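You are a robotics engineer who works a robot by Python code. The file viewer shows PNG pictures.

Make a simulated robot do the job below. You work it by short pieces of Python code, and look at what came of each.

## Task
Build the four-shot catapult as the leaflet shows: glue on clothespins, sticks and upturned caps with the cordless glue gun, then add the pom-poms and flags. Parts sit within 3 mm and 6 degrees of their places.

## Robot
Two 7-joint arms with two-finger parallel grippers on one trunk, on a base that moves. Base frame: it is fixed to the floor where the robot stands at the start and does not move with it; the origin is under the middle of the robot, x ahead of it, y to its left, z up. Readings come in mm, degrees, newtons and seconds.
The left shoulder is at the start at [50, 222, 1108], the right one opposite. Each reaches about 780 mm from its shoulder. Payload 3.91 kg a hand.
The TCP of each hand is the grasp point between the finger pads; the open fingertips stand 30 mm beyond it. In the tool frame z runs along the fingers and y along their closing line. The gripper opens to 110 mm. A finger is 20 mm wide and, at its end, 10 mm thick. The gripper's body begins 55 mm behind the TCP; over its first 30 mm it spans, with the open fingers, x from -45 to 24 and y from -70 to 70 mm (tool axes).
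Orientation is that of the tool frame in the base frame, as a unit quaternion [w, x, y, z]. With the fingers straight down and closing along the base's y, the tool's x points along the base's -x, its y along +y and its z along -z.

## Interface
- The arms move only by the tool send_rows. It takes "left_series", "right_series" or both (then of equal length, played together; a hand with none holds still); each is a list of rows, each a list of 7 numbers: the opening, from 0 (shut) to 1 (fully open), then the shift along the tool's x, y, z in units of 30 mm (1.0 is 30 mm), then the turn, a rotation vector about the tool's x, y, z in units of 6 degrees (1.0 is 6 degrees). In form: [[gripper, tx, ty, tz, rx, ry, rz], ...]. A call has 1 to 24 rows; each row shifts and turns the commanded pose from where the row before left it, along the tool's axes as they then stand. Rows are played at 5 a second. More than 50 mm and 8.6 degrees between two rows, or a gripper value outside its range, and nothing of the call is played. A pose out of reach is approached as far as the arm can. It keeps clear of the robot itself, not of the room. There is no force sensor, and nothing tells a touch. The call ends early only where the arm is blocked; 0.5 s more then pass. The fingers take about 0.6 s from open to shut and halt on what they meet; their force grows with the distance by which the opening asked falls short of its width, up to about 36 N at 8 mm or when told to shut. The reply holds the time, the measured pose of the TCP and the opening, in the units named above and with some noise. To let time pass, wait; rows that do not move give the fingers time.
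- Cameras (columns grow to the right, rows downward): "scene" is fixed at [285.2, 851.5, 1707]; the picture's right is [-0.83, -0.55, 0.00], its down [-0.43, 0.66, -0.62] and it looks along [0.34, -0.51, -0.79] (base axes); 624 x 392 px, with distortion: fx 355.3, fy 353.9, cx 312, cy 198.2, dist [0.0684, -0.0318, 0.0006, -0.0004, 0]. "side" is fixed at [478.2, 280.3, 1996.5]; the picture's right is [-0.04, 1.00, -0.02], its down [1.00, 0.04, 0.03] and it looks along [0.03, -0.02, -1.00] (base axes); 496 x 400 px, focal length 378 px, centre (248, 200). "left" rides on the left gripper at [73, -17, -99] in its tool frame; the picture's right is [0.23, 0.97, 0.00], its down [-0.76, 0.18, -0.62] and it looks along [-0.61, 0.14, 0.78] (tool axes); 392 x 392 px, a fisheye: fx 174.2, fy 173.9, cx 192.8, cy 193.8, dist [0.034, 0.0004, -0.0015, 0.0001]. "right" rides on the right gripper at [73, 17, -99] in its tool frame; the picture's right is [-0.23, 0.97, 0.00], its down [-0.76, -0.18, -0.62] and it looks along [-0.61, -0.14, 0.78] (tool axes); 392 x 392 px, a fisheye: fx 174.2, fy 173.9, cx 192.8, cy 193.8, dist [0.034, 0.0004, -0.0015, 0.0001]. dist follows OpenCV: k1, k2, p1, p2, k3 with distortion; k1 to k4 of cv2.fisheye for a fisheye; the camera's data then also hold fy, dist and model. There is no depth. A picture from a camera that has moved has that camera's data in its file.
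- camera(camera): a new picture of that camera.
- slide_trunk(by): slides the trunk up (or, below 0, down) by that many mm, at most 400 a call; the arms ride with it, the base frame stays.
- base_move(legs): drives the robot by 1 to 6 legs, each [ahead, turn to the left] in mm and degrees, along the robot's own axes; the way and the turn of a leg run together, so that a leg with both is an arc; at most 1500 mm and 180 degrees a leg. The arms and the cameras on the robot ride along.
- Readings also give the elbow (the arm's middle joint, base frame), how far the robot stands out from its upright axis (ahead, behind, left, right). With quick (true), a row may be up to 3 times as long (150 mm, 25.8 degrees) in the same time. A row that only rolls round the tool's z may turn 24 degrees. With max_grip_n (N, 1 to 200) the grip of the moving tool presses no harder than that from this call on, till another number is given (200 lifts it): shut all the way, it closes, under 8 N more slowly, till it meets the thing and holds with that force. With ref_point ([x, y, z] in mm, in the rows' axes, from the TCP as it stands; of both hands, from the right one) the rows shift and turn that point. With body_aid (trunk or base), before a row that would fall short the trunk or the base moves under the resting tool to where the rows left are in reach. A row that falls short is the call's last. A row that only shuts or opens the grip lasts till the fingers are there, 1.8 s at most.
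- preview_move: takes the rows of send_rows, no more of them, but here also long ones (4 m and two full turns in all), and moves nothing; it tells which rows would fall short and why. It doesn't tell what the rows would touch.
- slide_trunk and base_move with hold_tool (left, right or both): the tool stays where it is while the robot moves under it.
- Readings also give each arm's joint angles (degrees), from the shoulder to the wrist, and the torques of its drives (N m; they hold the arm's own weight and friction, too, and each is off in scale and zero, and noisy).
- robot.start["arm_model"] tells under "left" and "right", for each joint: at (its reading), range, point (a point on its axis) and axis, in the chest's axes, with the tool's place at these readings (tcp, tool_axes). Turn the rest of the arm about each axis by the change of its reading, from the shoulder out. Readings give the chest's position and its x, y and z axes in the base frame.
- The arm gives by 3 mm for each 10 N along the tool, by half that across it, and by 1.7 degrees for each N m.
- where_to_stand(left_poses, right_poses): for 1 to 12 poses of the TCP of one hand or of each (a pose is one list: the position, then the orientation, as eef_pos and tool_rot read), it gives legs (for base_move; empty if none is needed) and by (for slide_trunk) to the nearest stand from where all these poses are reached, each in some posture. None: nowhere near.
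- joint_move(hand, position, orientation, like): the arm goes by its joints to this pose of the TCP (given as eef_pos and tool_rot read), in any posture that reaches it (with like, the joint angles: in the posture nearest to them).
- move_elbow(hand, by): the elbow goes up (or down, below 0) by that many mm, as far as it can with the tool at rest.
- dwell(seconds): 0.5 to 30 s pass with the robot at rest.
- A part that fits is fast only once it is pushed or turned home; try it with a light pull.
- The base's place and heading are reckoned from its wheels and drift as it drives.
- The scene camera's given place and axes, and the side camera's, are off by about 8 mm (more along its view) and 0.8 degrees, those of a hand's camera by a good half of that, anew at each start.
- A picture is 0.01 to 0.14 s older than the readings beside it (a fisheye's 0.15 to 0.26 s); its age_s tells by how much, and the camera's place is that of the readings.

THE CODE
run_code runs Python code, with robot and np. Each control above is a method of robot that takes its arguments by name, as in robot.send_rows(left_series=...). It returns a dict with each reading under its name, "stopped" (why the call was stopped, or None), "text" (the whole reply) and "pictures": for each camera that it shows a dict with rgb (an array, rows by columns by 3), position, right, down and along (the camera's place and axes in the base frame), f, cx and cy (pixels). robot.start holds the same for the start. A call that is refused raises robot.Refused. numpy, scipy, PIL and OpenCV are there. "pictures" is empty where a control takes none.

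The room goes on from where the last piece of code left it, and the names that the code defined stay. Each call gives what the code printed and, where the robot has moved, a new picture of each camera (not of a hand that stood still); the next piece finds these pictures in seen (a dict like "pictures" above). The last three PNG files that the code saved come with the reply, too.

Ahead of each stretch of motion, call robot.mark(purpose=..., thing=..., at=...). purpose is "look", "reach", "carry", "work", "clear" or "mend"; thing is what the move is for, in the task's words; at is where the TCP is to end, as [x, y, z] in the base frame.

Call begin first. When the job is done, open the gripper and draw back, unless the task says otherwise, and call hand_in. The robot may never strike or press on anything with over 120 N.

Request:
begin()

```text
The code runs in /workdir/runs/start0.
time: 0.0
left_eef_pos: [371.4, 240.4, 1172.0]
left_tool_rot: [0.001, -0.001, 1.0, -0.001]
left_finger_gap: 110.2
left_joint angles: [-19.2, 138.5, 44.3, 99.3, 137.2, -94.8, 38.7]
left_joint torques: [7.46, 3.72, 3.72, -3.55, 0.07, 0.03, 0.04]
left_elbow: [137.8, 407.0, 1322.9]
right_eef_pos: [394.1, -92.6, 1184.2]
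right_tool_rot: [0.0, 0.001, 1.0, 0.0]
right_finger_gap: 110.1
right_joint angles: [127.3, 25.8, -89.2, 86.6, -56.3, 107.9, -113.4]
right_joint torques: [14.94, 0.73, 5.4, -2.81, 0.11, 0.19, -0.02]
right_elbow: [274.1, -334.3, 1275.5]
trunk travel left (down, up): [-350.0, 132.0]
robot x, y, heading: [-1.1, 2.2, 0.0]
stands out: [438.0, 293.0, 484.0, 394.0]
chest position: [0.9, -0.1, 1108.9]
chest axes: [[1.0, 0.0, 0.0], [0.0, 1.0, 0.0], [0.0, 0.0, 1.0]]
at 0 s; pictures: scene, right, left, side
```

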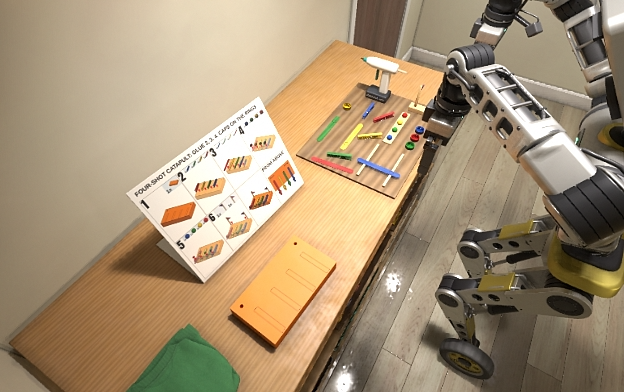

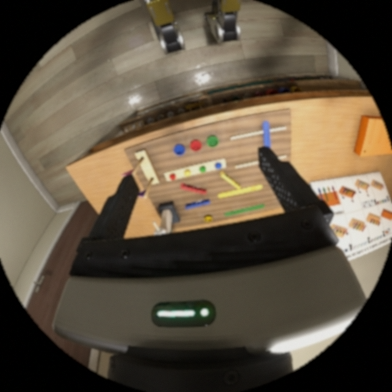

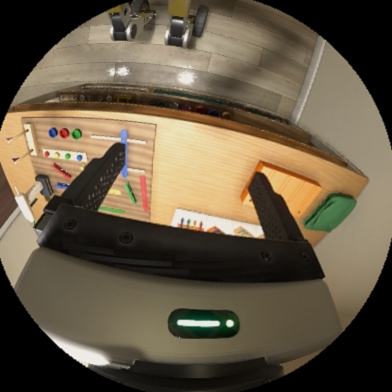

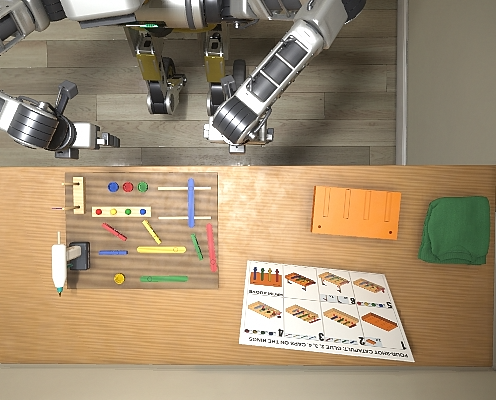

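```python
from PIL import Image
import cv2, os
print(robot.start.keys())
P=robot.start['pictures']
for k,v in P.items():
    print(k,{a:(b if a!='rgb' else b.shape) for a,b in v.items()})
print(robot.start['arm_model'])
def crop(img,box,s,name):
    im=Image.fromarray(img).crop(box); im=im.resize((int(im.width*s),int(im.height*s)),Image.LANCZOS); im.save(name)
crop(P['scene']['rgb'],(115,85,315,290),6,'a.png')
crop(P['scene']['rgb'],(285,45,455,205),7,'b.png')
crop(P['side']['rgb'],(40,160,230,305),7,'c.png')
```

```text
dict_keys(['stopped', 'text', 'time', 'left_eef_pos', 'left_tool_rot', 'left_finger_gap', 'left_joint angles', 'left_joint torques', 'left_elbow', 'right_eef_pos', 'right_tool_rot', 'right_finger_gap', 'right_joint angles', 'right_joint torques', 'right_elbow', 'trunk travel left (down, up)', 'robot x, y, heading', 'stands out', 'chest position', 'chest axes', 'pictures', 'arm_model'])
scene {'position': array([ 285.2,  851.5, 1707. ]), 'right': array([-0.8348, -0.5506,  0.    ]), 'down': array([-0.4339,  0.6578, -0.6157]), 'along': array([ 0.339 , -0.5139, -0.788 ]), 'f': 355.3, 'cx': 312.0, 'cy': 198.2, 'fy': 353.9, 'dist': array([ 0.0684, -0.0318,  0.0006, -0.0004,  0.    ]), 'model': 'radial', 'age_s': 0.036, 'rgb': (392, 624, 3)}
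right {'position': array([ 319.6,  -73.6, 1283.3]), 'right': array([ 2.304e-01,  9.731e-01, -7.000e-04]), 'down': array([ 0.7604, -0.1795,  0.6241]), 'along': array([ 0.6072, -0.1442, -0.7813]), 'f': 174.2, 'cx': 192.8, 'cy': 193.8, 'fy': 173.9, 'dist': array([ 0.034 ,  0.0004, -0.0015,  0.0001]), 'model': 'fisheye', 'age_s': 0.21, 'rgb': (392, 392, 3)}
left {'position': array([ 296.8,  225.4, 1269. ]), 'right': array([-0.2256,  0.9742, -0.0018]), 'down': array([0.7622, 0.1777, 0.6224]), 'along': array([ 0.6067,  0.139 , -0.7827]), 'f': 174.2, 'cx': 192.8, 'cy': 193.8, 'fy': 173.9, 'dist': array([ 0.034 ,  0.0004, -0.0015,  0.0001]), 'model': 'fisheye', 'age_s': 0.199, 'rgb': (392, 392, 3)}
side {'position': array([ 478.2,  280.3, 1996.5]), 'right': array([-0.0372,  0.999 , -0.023 ]), 'down': array([0.9987, 0.038 , 0.033 ]), 'along': array([ 0.0338, -0.0217, -0.9992]), 'f': 377.9, 'cx': 248.0, 'cy': 200.0, 'age_s': 0.027, 'rgb': (400, 496, 3)}
{'left': {'at': [-19.2, 138.47, 44.28, 99.28, 137.18, -94.75, 38.65], 'range': [[-66.0, 170.0], [-23.0, 147.0], [-147.0, 147.0], [2.0, 144.0], [-164.0, 164.0], [-115.0, 115.0], [-172.0, 172.0]], 'point': [[50.0, 157.8, 0.0], [50.0, 222.2, 0.0], [72.0, 281.4, 63.1], [139.8, 409.1, 214.4], [219.1, 363.1, 236.9], [371.4, 241.2, 253.5], [371.4, 241.1, 198.5]], 'axis': [[0.0, -1.0, 0.0], [0.9444, 0.0, -0.3289], [-0.2462, -0.6631, -0.7069], [0.5031, 0.536, -0.6779], [-0.7779, 0.6226, -0.085], [-0.625, -0.7806, 0.001], [-0.001, 0.0022, 1.0]], 'slides': [False, False, False, False, False, False, False], 'tcp': [371.6, 240.8, 63.5], 'tool_axes': [[-1.0, 0.0005, -0.001], [0.0005, 1.0, -0.0022], [0.001, -0.0022, -1.0]]}, 'right': {'at': [127.29, 25.76, -89.16, 86.55, -56.32, 107.85, -113.41], 'range': [[-66.0, 170.0], [-23.0, 147.0], [-147.0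, 147.0], [2.0, 144.0], [-164.0, 164.0], [-115.0, 115.0], [-172.0, 172.0]], 'point': [[50.0, -157.8, 0.0], [50.0, -222.2, 0.0], [114.0, -261.0, 48.7], [270.0, -333.6, 167.9], [318.8, -262.9, 206.7], [393.1, -92.0, 266.9], [393.2, -91.9, 211.9]], 'axis': [[0.0, -1.0, 0.0], [0.6058, 0.0, -0.7956], [0.7165, -0.4346, 0.5456], [-0.6108, -0.0132, 0.7917], [0.3793, 0.8728, 0.3072], [-0.9171, 0.3987, -0.0004], [0.0006, 0.0005, -1.0]], 'slides': [False, False, False, False, False, False, False], 'tcp': [393.3, -91.9, 76.9], 'tool_axes': [[-1.0, 0.0016, -0.0006], [0.0016, 1.0, 0.0005], [0.0006, 0.0005, -1.0]]}}
at 0 s; pictures: a.png, b.png, c.png
```

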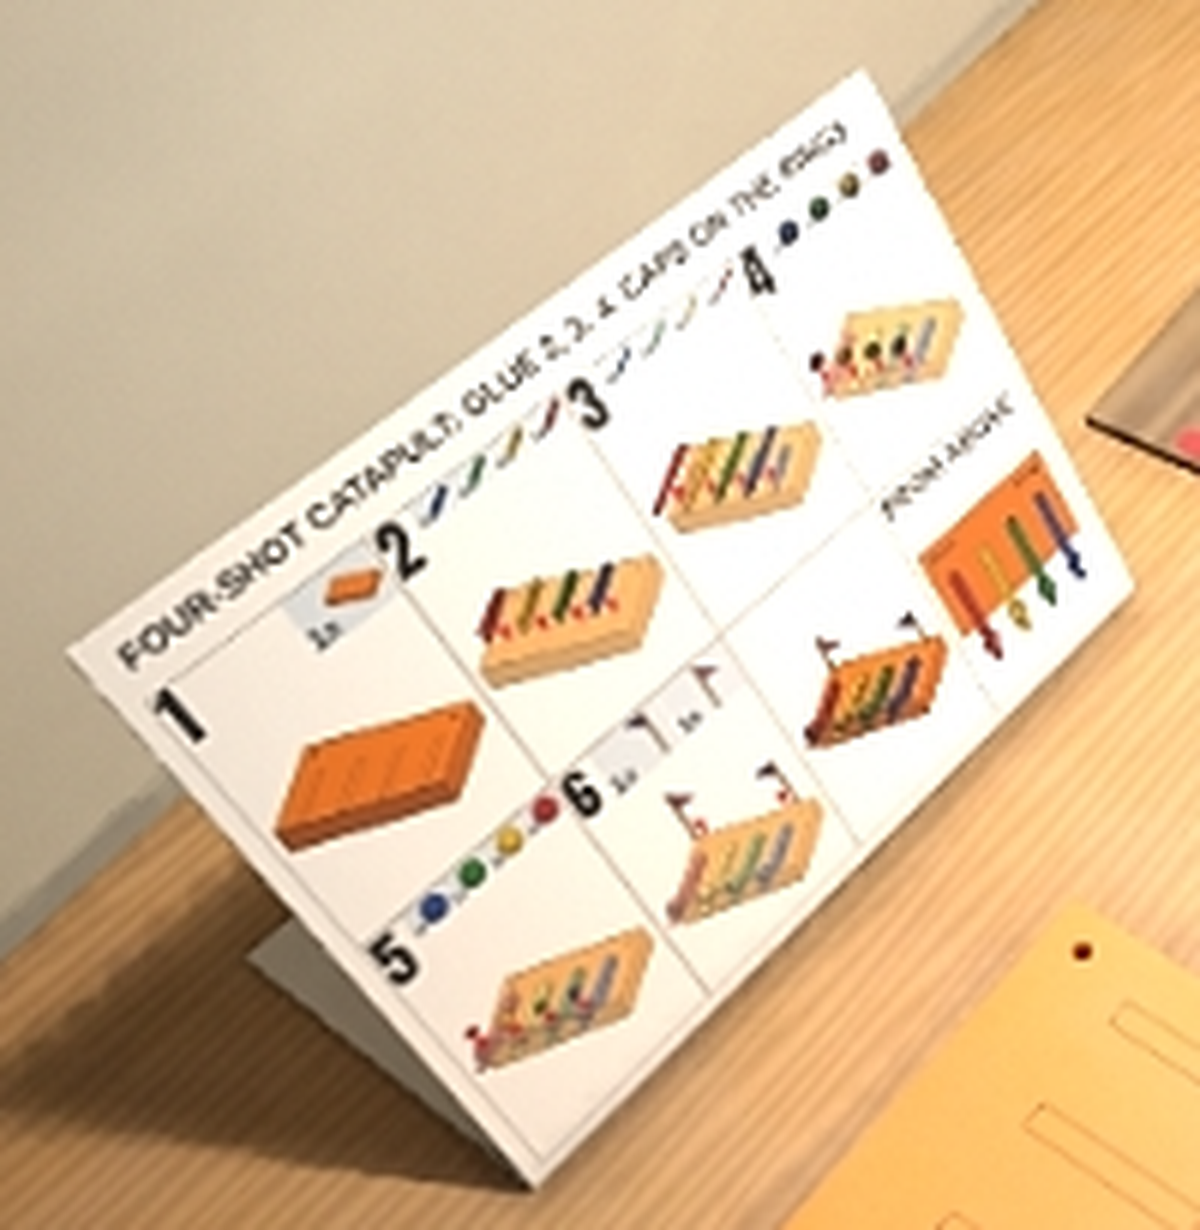

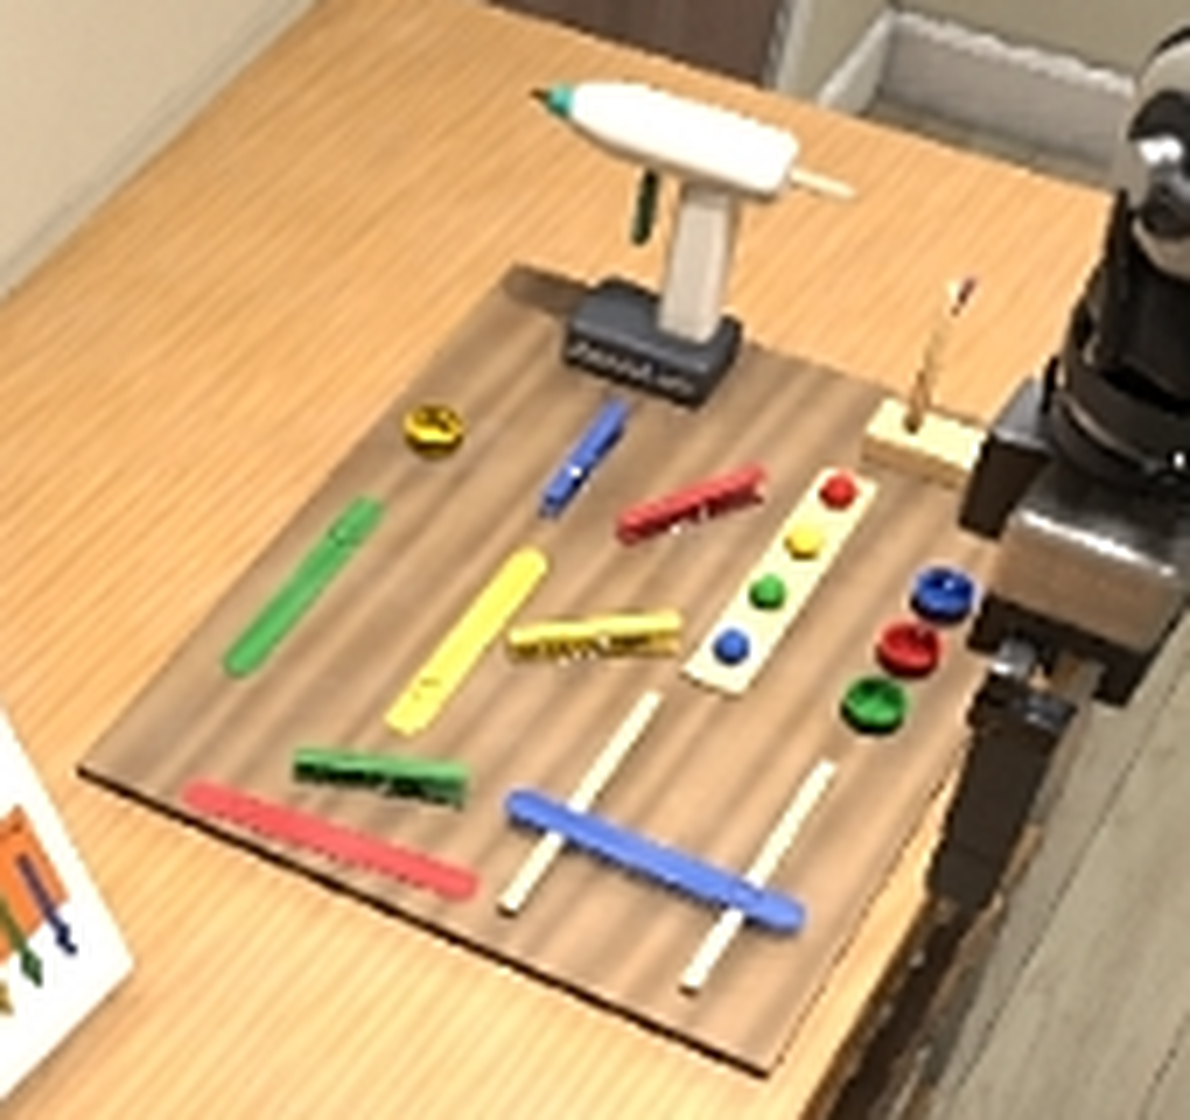

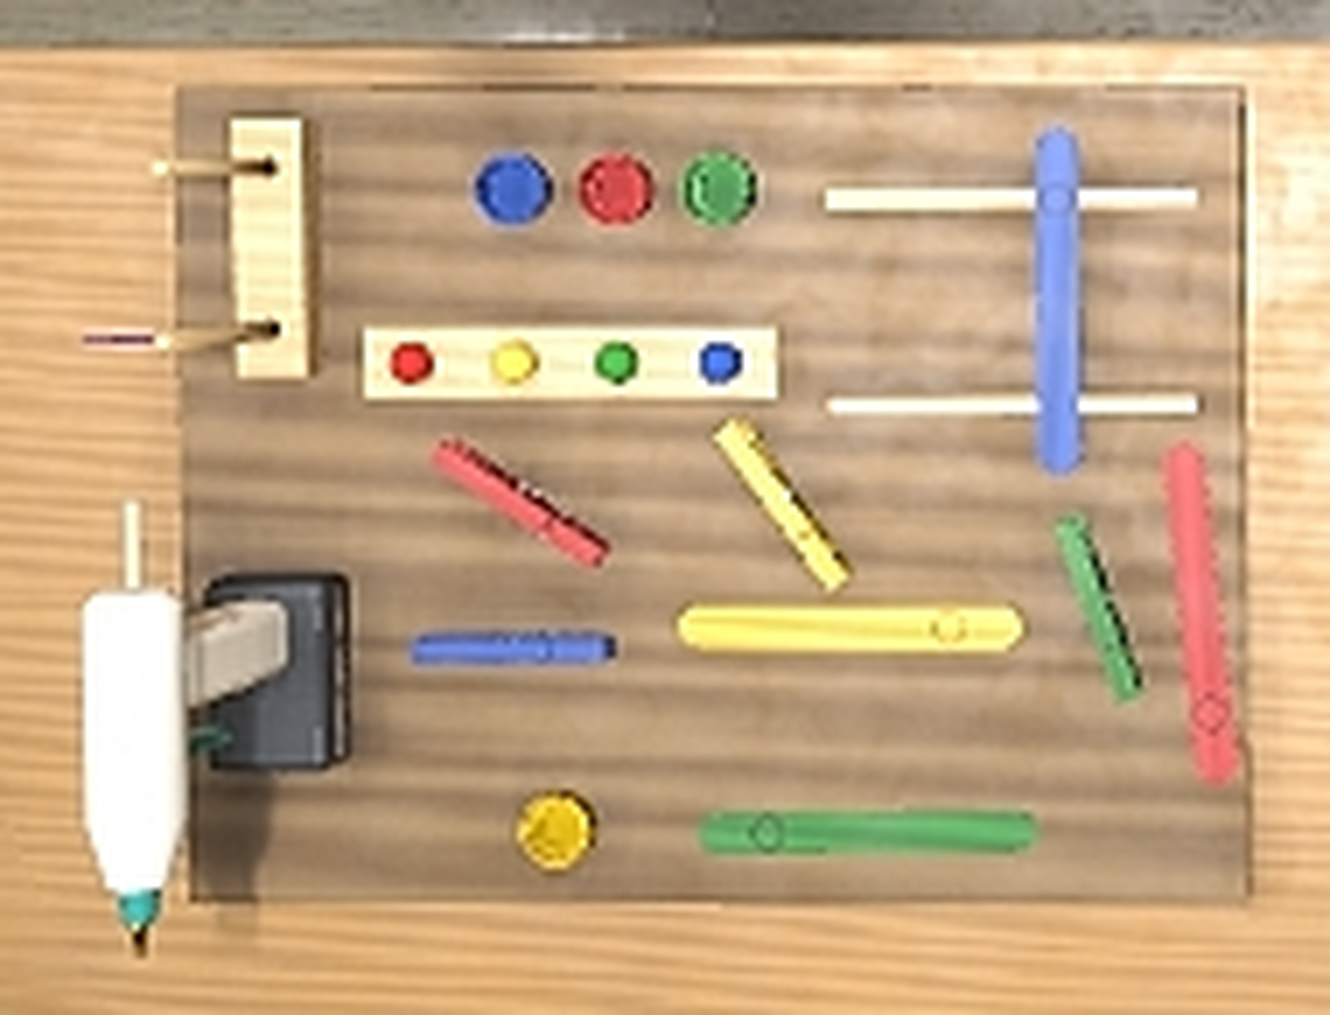

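```python
import time
from scipy.spatial.transform import Rotation as R
def avg(cam,n=12):
    ims=[]
    for i in range(n):
        r=robot.camera(camera=cam); p=r['pictures'][cam]; ims.append(p['rgb'].astype(float))
    p=dict(p); p['rgb']=np.clip(np.mean(ims,0),0,255).astype(np.uint8); p['f32']=np.mean(ims,0); p['r']=r
    p['std']=np.std(ims,0).mean()
    return p
def proj(c,X):
    X=np.atleast_2d(np.array(X,float))-c['position']
    x=X@c['right']; y=X@c['down']; z=X@c['along']
    f=c['f']; fy=c.get('fy',f); m=c.get('model')
    if m=='fisheye':
        r=np.hypot(x,y); th=np.arctan2(r,z); k=c['dist']
        td=th*(1+k[0]*th**2+k[1]*th**4+k[2]*th**6+k[3]*th**8)
        s=td/np.maximum(r,1e-9); u=x*s; v=y*s
    else:
        u=x/z; v=y/z
        if m=='radial':
            k1,k2,p1,p2,k3=c['dist']; r2=u*u+v*v; d=1+k1*r2+k2*r2**2+k3*r2**3
            u,v=u*d+2*p1*u*v+p2*(r2+2*u*u), v*d+p1*(r2+2*v*v)+2*p2*u*v
    return np.stack([f*u+c['cx'],fy*v+c['cy']],1)
def ray(c,uv):
    uv=np.atleast_2d(np.array(uv,float)); f=c['f']; fy=c.get('fy',f); m=c.get('model')
    u=(uv[:,0]-c['cx'])/f; v=(uv[:,1]-c['cy'])/fy
    if m=='fisheye':
        td=np.hypot(u,v); th=td.copy(); k=c['dist']
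        for i in range(20): th=td/(1+k[0]*th**2+k[1]*th**4+k[2]*th**6+k[3]*th**8)
        s=np.sin(th)/np.maximum(td,1e-9); d=np.stack([u*s,v*s,np.cos(th)],1)
    else:
        if m=='radial':
            k1,k2,p1,p2,k3=c['dist']; u0,v0=u.copy(),v.copy()
            for i in range(30):
                r2=u*u+v*v; dd=1+k1*r2+k2*r2**2+k3*r2**3
                u,v=(u0-2*p1*u*v-p2*(r2+2*u*u))/dd,(v0-p1*(r2+2*v*v)-2*p2*u*v)/dd
        d=np.stack([u,v,np.ones_like(u)],1); d/=np.linalg.norm(d,axis=1)[:,None]
    return d@np.stack([c['right'],c['down'],c['along']])
def onz(c,uv,z):
    d=ray(c,uv); t=(z-c['position'][2])/d[:,2]; return c['position']+d*t[:,None]
def tri(obs):
    A=np.zeros((3,3)); b=np.zeros(3)
    for c,uv in obs:
        d=ray(c,uv)[0]; M=np.eye(3)-np.outer(d,d); A+=M; b+=M@c['position']
    X=np.linalg.solve(A,b)
    return X,[np.round(proj(c,X)[0]-uv,2) for c,uv in obs]
t0=time.time()
S0={k:avg(k,16) for k in ['scene','side','left','right']}
print(time.time()-t0,{k:v['std'] for k,v in S0.items()}, S0['right']['r']['time'])
def warp(img,src,w,h,name):
    M=cv2.getPerspectiveTransform(np.float32(src),np.float32([[0,0],[w,0],[w,h],[0,h]]))
    o=cv2.warpPerspective(img,M,(w,h),flags=cv2.INTER_CUBIC); Image.fromarray(o).save(name); return o
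warp(S0['scene']['rgb'],[(125.7,193),(258.3,95.8),(304,182),(203.8,283.3)],1500,1000,'a.png')
warp(S0['side']['rgb'],[(414.5,362),(238.5,343.5),(247,260.5),(383.5,274)],1500,1000,'b.png')
crop(S0['side']['rgb'],(300,175,415,250),11,'c.png')
```

```text
Traceback (most recent call last):
  File "code2", line 50, in <module>
    print(time.time()-t0,{k:v['std'] for k,v in S0.items()}, S0['right']['r']['time'])
                                                             ~~~~~~~~~~~~~~~~^^^^^^^^
KeyError: 'time'
at 0 s; pictures: none, as the robot has not moved
```

```python
print({k:v['std'] for k,v in S0.items()}, S0['right']['r'].keys(), S0['right']['r']['text'])
def warp(img,src,w,h,name):
    M=cv2.getPerspectiveTransform(np.float32(src),np.float32([[0,0],[w,0],[w,h],[0,h]]))
    o=cv2.warpPerspective(img,M,(w,h),flags=cv2.INTER_CUBIC); Image.fromarray(o).save(name); return o
warp(S0['scene']['rgb'],[(125.7,193),(258.3,95.8),(304,182),(203.8,283.3)],1500,1000,'a.png')
warp(S0['side']['rgb'],[(414.5,362),(238.5,343.5),(247,260.5),(383.5,274)],1500,1000,'b.png')
crop(S0['side']['rgb'],(300,175,415,250),11,'c.png')
```

```text
{'scene': np.float64(0.7719292994300808), 'side': np.float64(0.7277516659849952), 'left': np.float64(4.922092895213995), 'right': np.float64(3.470098388857251)} dict_keys(['stopped', 'text', 'taken', 'pictures']) taken
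at 0 s; pictures: a.png, b.png, c.png
```

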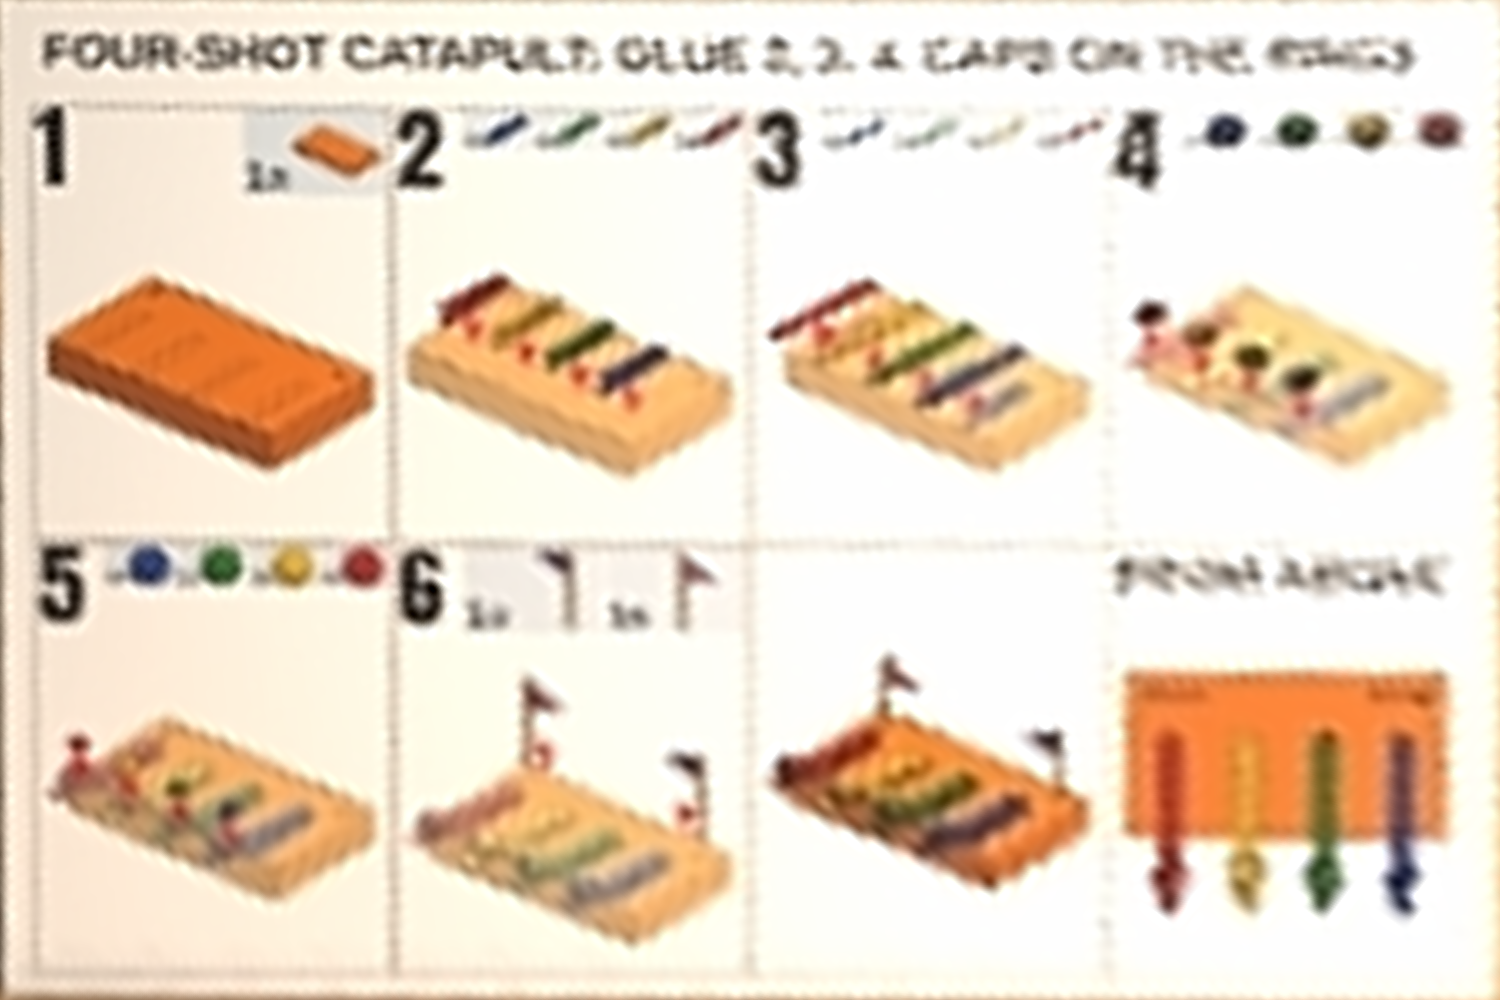

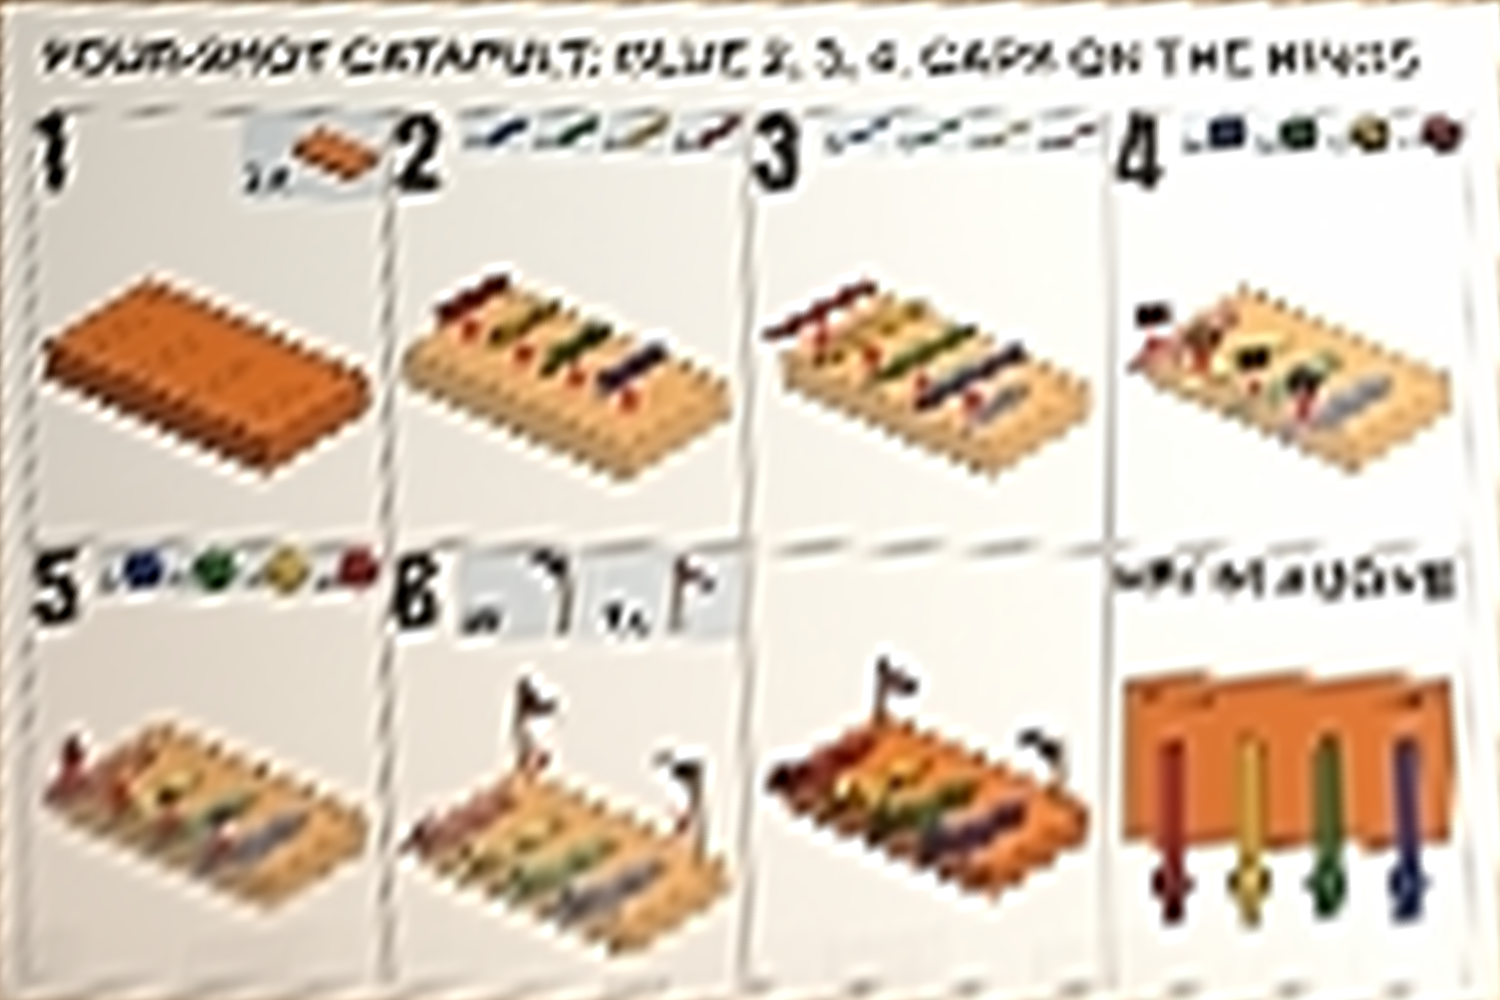

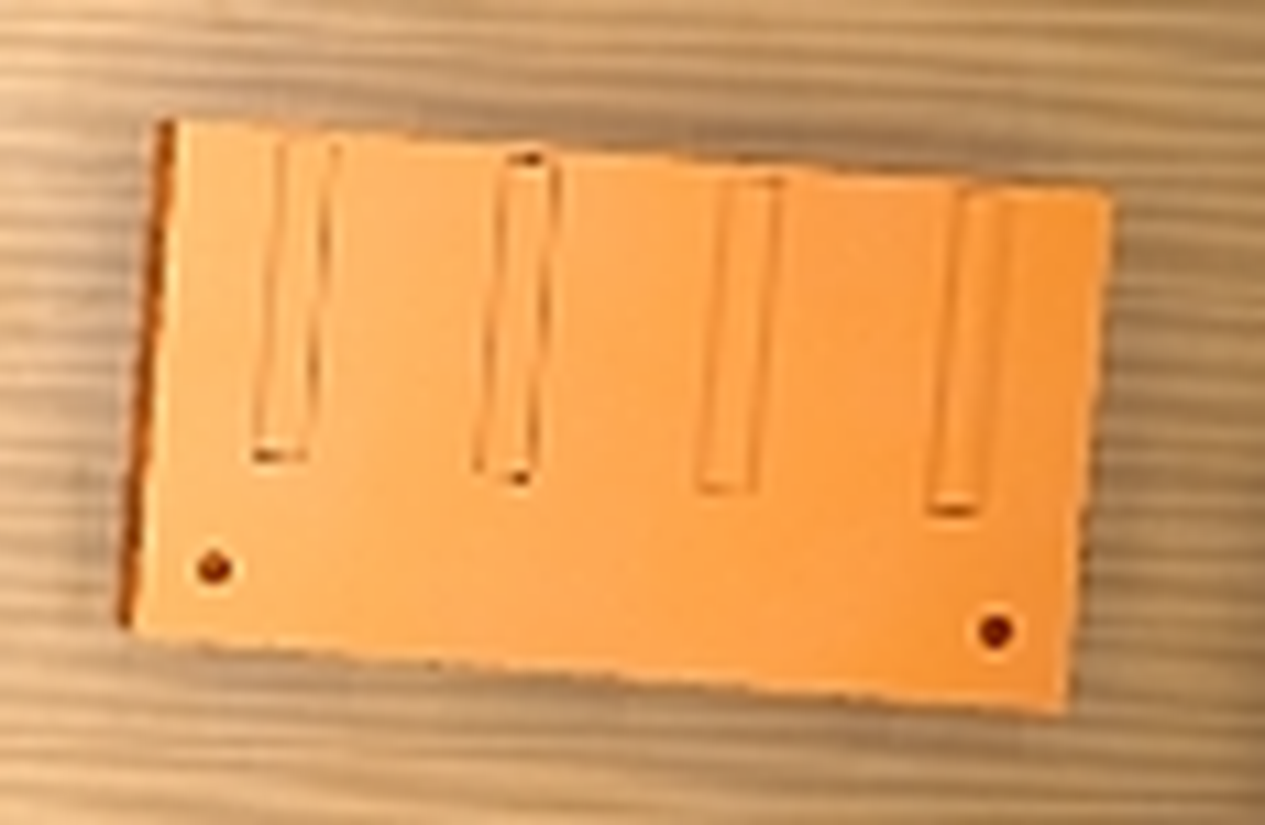

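```python
from PIL import ImageDraw
def zoom(c,box,s,name,grid=10,pts=None):
    img=c['rgb'] if isinstance(c,dict) else c
    x0,y0,x1,y1=box
    im=Image.fromarray(img).crop(box); im=im.resize((int(im.width*s),int(im.height*s)),Image.BICUBIC)
    d=ImageDraw.Draw(im)
    if grid:
        for x in range((x0//grid+1)*grid,x1,grid):
            X=(x+0.5-x0)*s; d.line([(X,0),(X,8)],fill=(255,0,255)); d.text((X+2,8),str(x),fill=(255,0,255))
        for y in range((y0//grid+1)*grid,y1,grid):
            Y=(y+0.5-y0)*s; d.line([(0,Y),(8,Y)],fill=(255,0,255)); d.text((10,Y-5),str(y),fill=(255,0,255))
    if pts is not None:
        for u,v in pts:
            X=(u+0.5-x0)*s; Y=(v+0.5-y0)*s; d.ellipse([X-3,Y-3,X+3,Y+3],outline=(0,255,255))
    if name: im.save(name)
    return im
sc,sd=S0['scene'],S0['side']
def b2(x,y): return (285+x/7-.5,45+y/7-.5)
def c2(x,y): return (40+x/7-.5,160+y/7-.5)
pairs={'tray FL':((78,770),(1250,900)),'tray NL':((768,1070),(1243,90)),'tray FR':((515,265),(190,902)),'ycap':((434,423),(556,831)),'bcap':((943,588),(513,189)),'rcap':((910,643),(616,189)),'gcap':((874,698),(719,188)),
'rpom':((838,490),(410,362)),'bpom':((731,646),(720,362)),'nozzle':((530,94),(140,955)),'gluestick':((856,193),(131,500)),'trigtip':((640,243),(230,738))}
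for k,(a,b) in pairs.items():
    X,e=tri([(sc,b2(*a)),(sd,c2(*b))]); print(k,X.round(1),e)
zoom(sc,(220,228,345,355),9,'a.png')
zoom(sc,(345,45,440,120),13,'b.png')
zoom(S0['right'],(110,95,310,245),7,'c.png')
```

```text
tray FL [790.1 177.  865.6] [array([1.25, 0.29]), array([0.58, 1.31])]
tray NL [440.3 161.  863.2] [array([1.13, 0.19]), array([0.35, 1.06])]
tray FR [ 808.6 -281.1  874.5] [array([1.12, 0.11]), array([0.62, 1.33])]
ycap [ 767.7 -117.8  887.4] [array([1.23, 0.18]), array([0.61, 1.41])]
bcap [ 495.1 -144.1  885.5] [array([1.33, 0.08]), array([0.55, 1.39])]
rcap [ 493.3 -101.2  883. ] [array([1.27, 0.1 ]), array([0.51, 1.31])]
gcap [491.7 -57.4 882.1] [array([1.43, 0.14]), array([0.54, 1.45])]
rpom [ 570.1 -186.9  884. ] [array([1.24, 0.08]), array([0.56, 1.33])]
bpom [565.3 -55.7 880. ] [array([1.26, 0.14]), array([0.52, 1.32])]
nozzle [ 790.5 -233.8 1007. ] [array([1.01, 0.09]), array([0.58, 1.22])]
gluestick [ 615.3 -240.6 1008.2] [array([ 0.83, -0.  ]), array([0.47, 0.92])]
trigtip [ 717.3 -228.7  950.9] [array([0.69, 0.02]), array([0.42, 0.77])]
at 0 s; pictures: a.png, b.png, c.png
```

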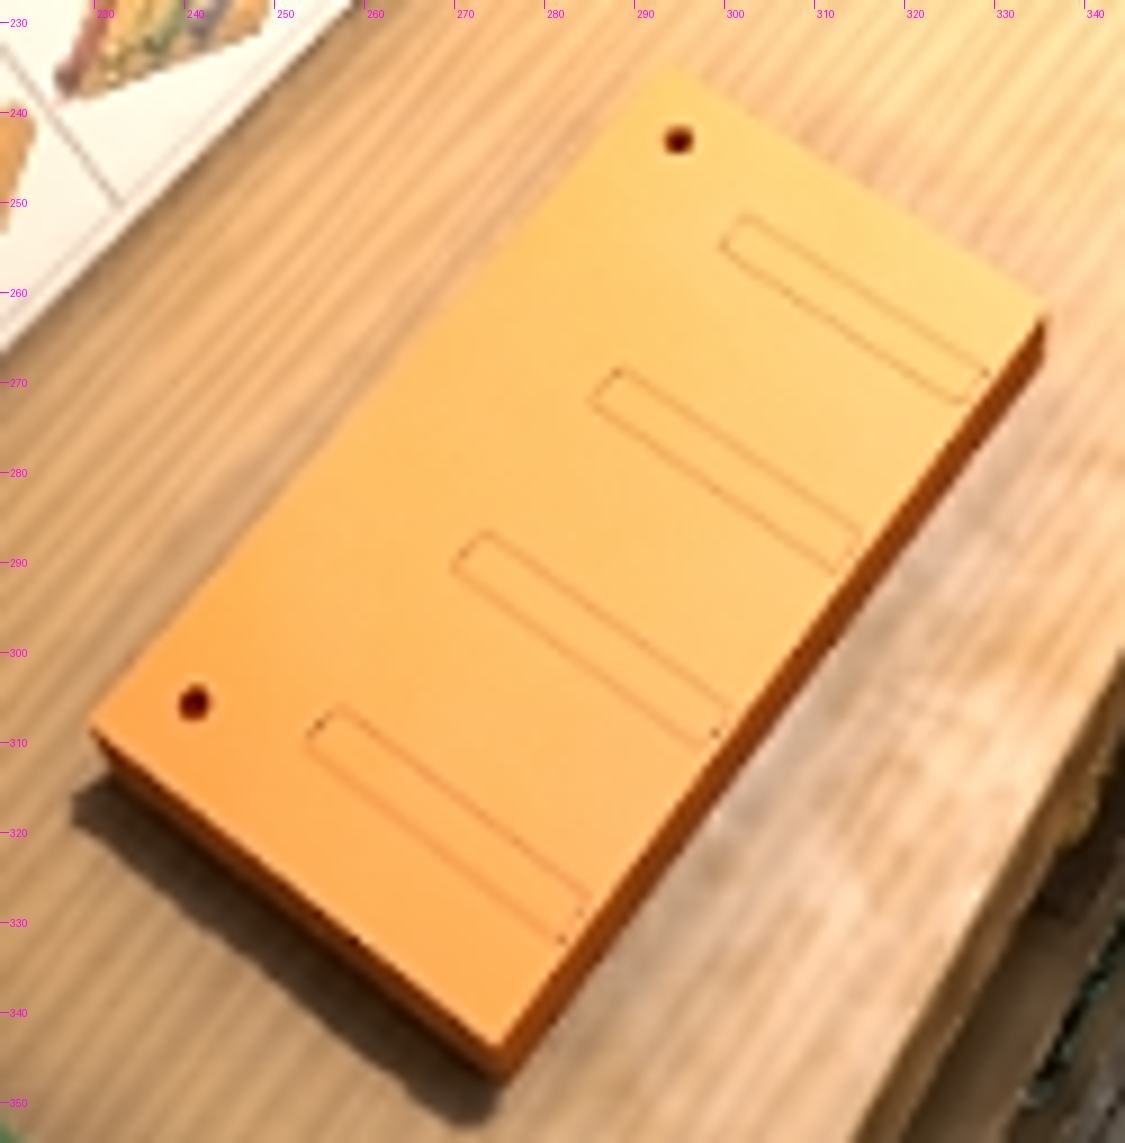

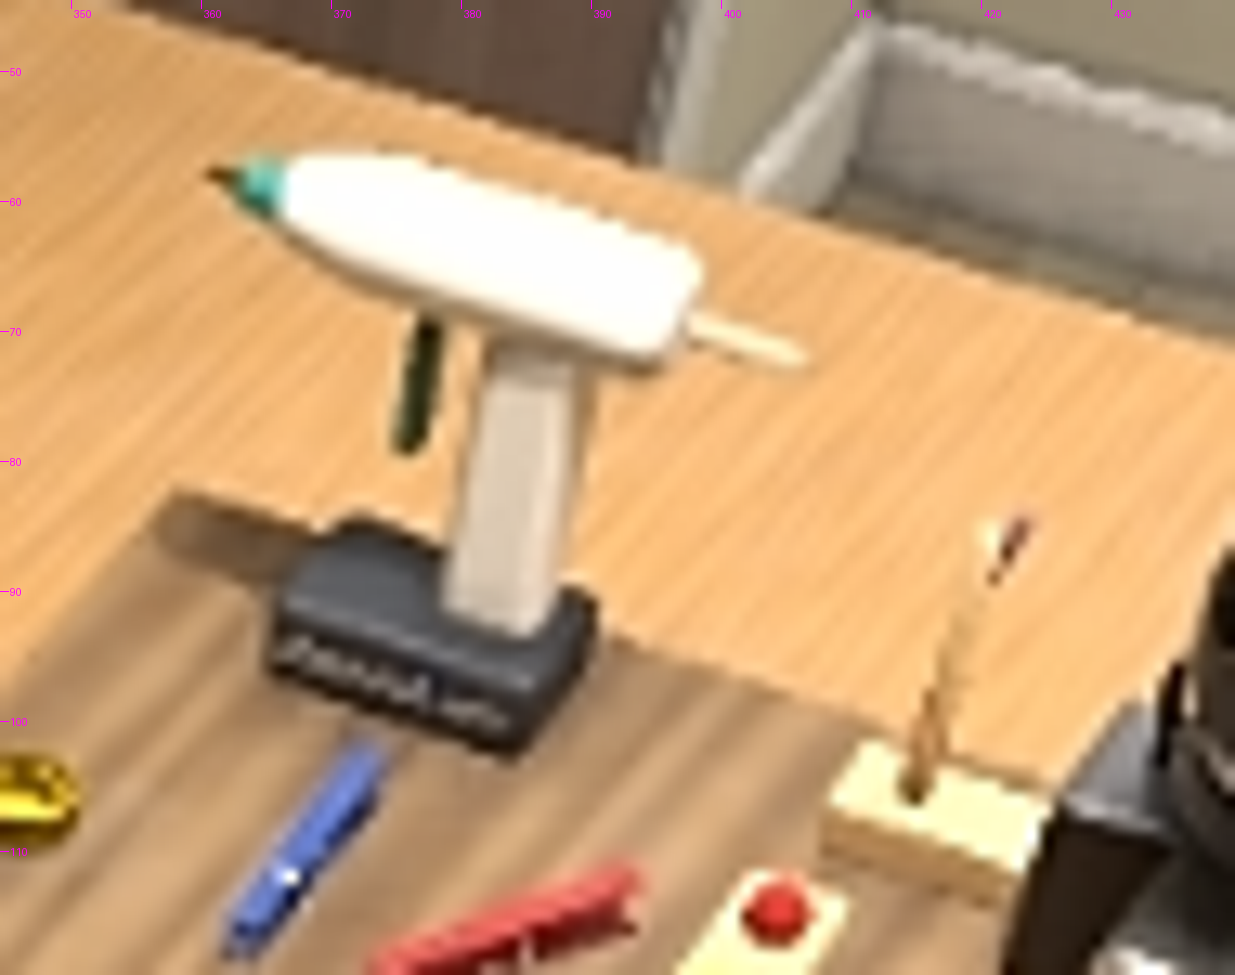

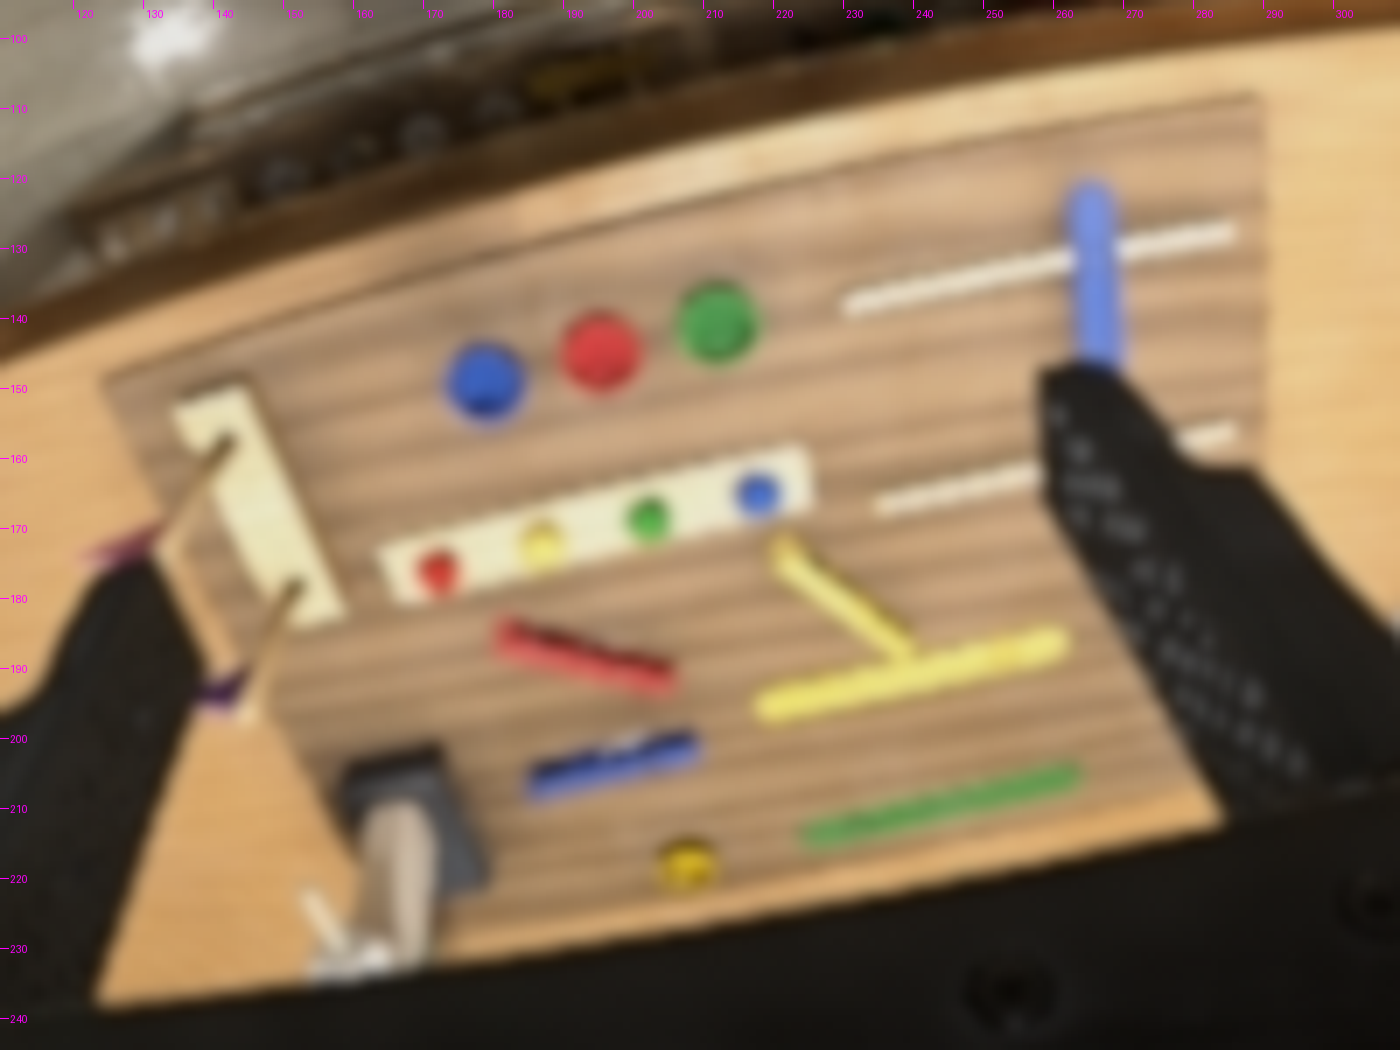

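```python
zoom(S0['left'],(0,100,170,230),8,'a.png')
zoom(S0['left'],(160,145,370,250),7,'b.png')
zoom(S0['side'],(110,0,290,180),7,'c.png')
```

```text
at 0 s; pictures: a.png, b.png, c.png
```

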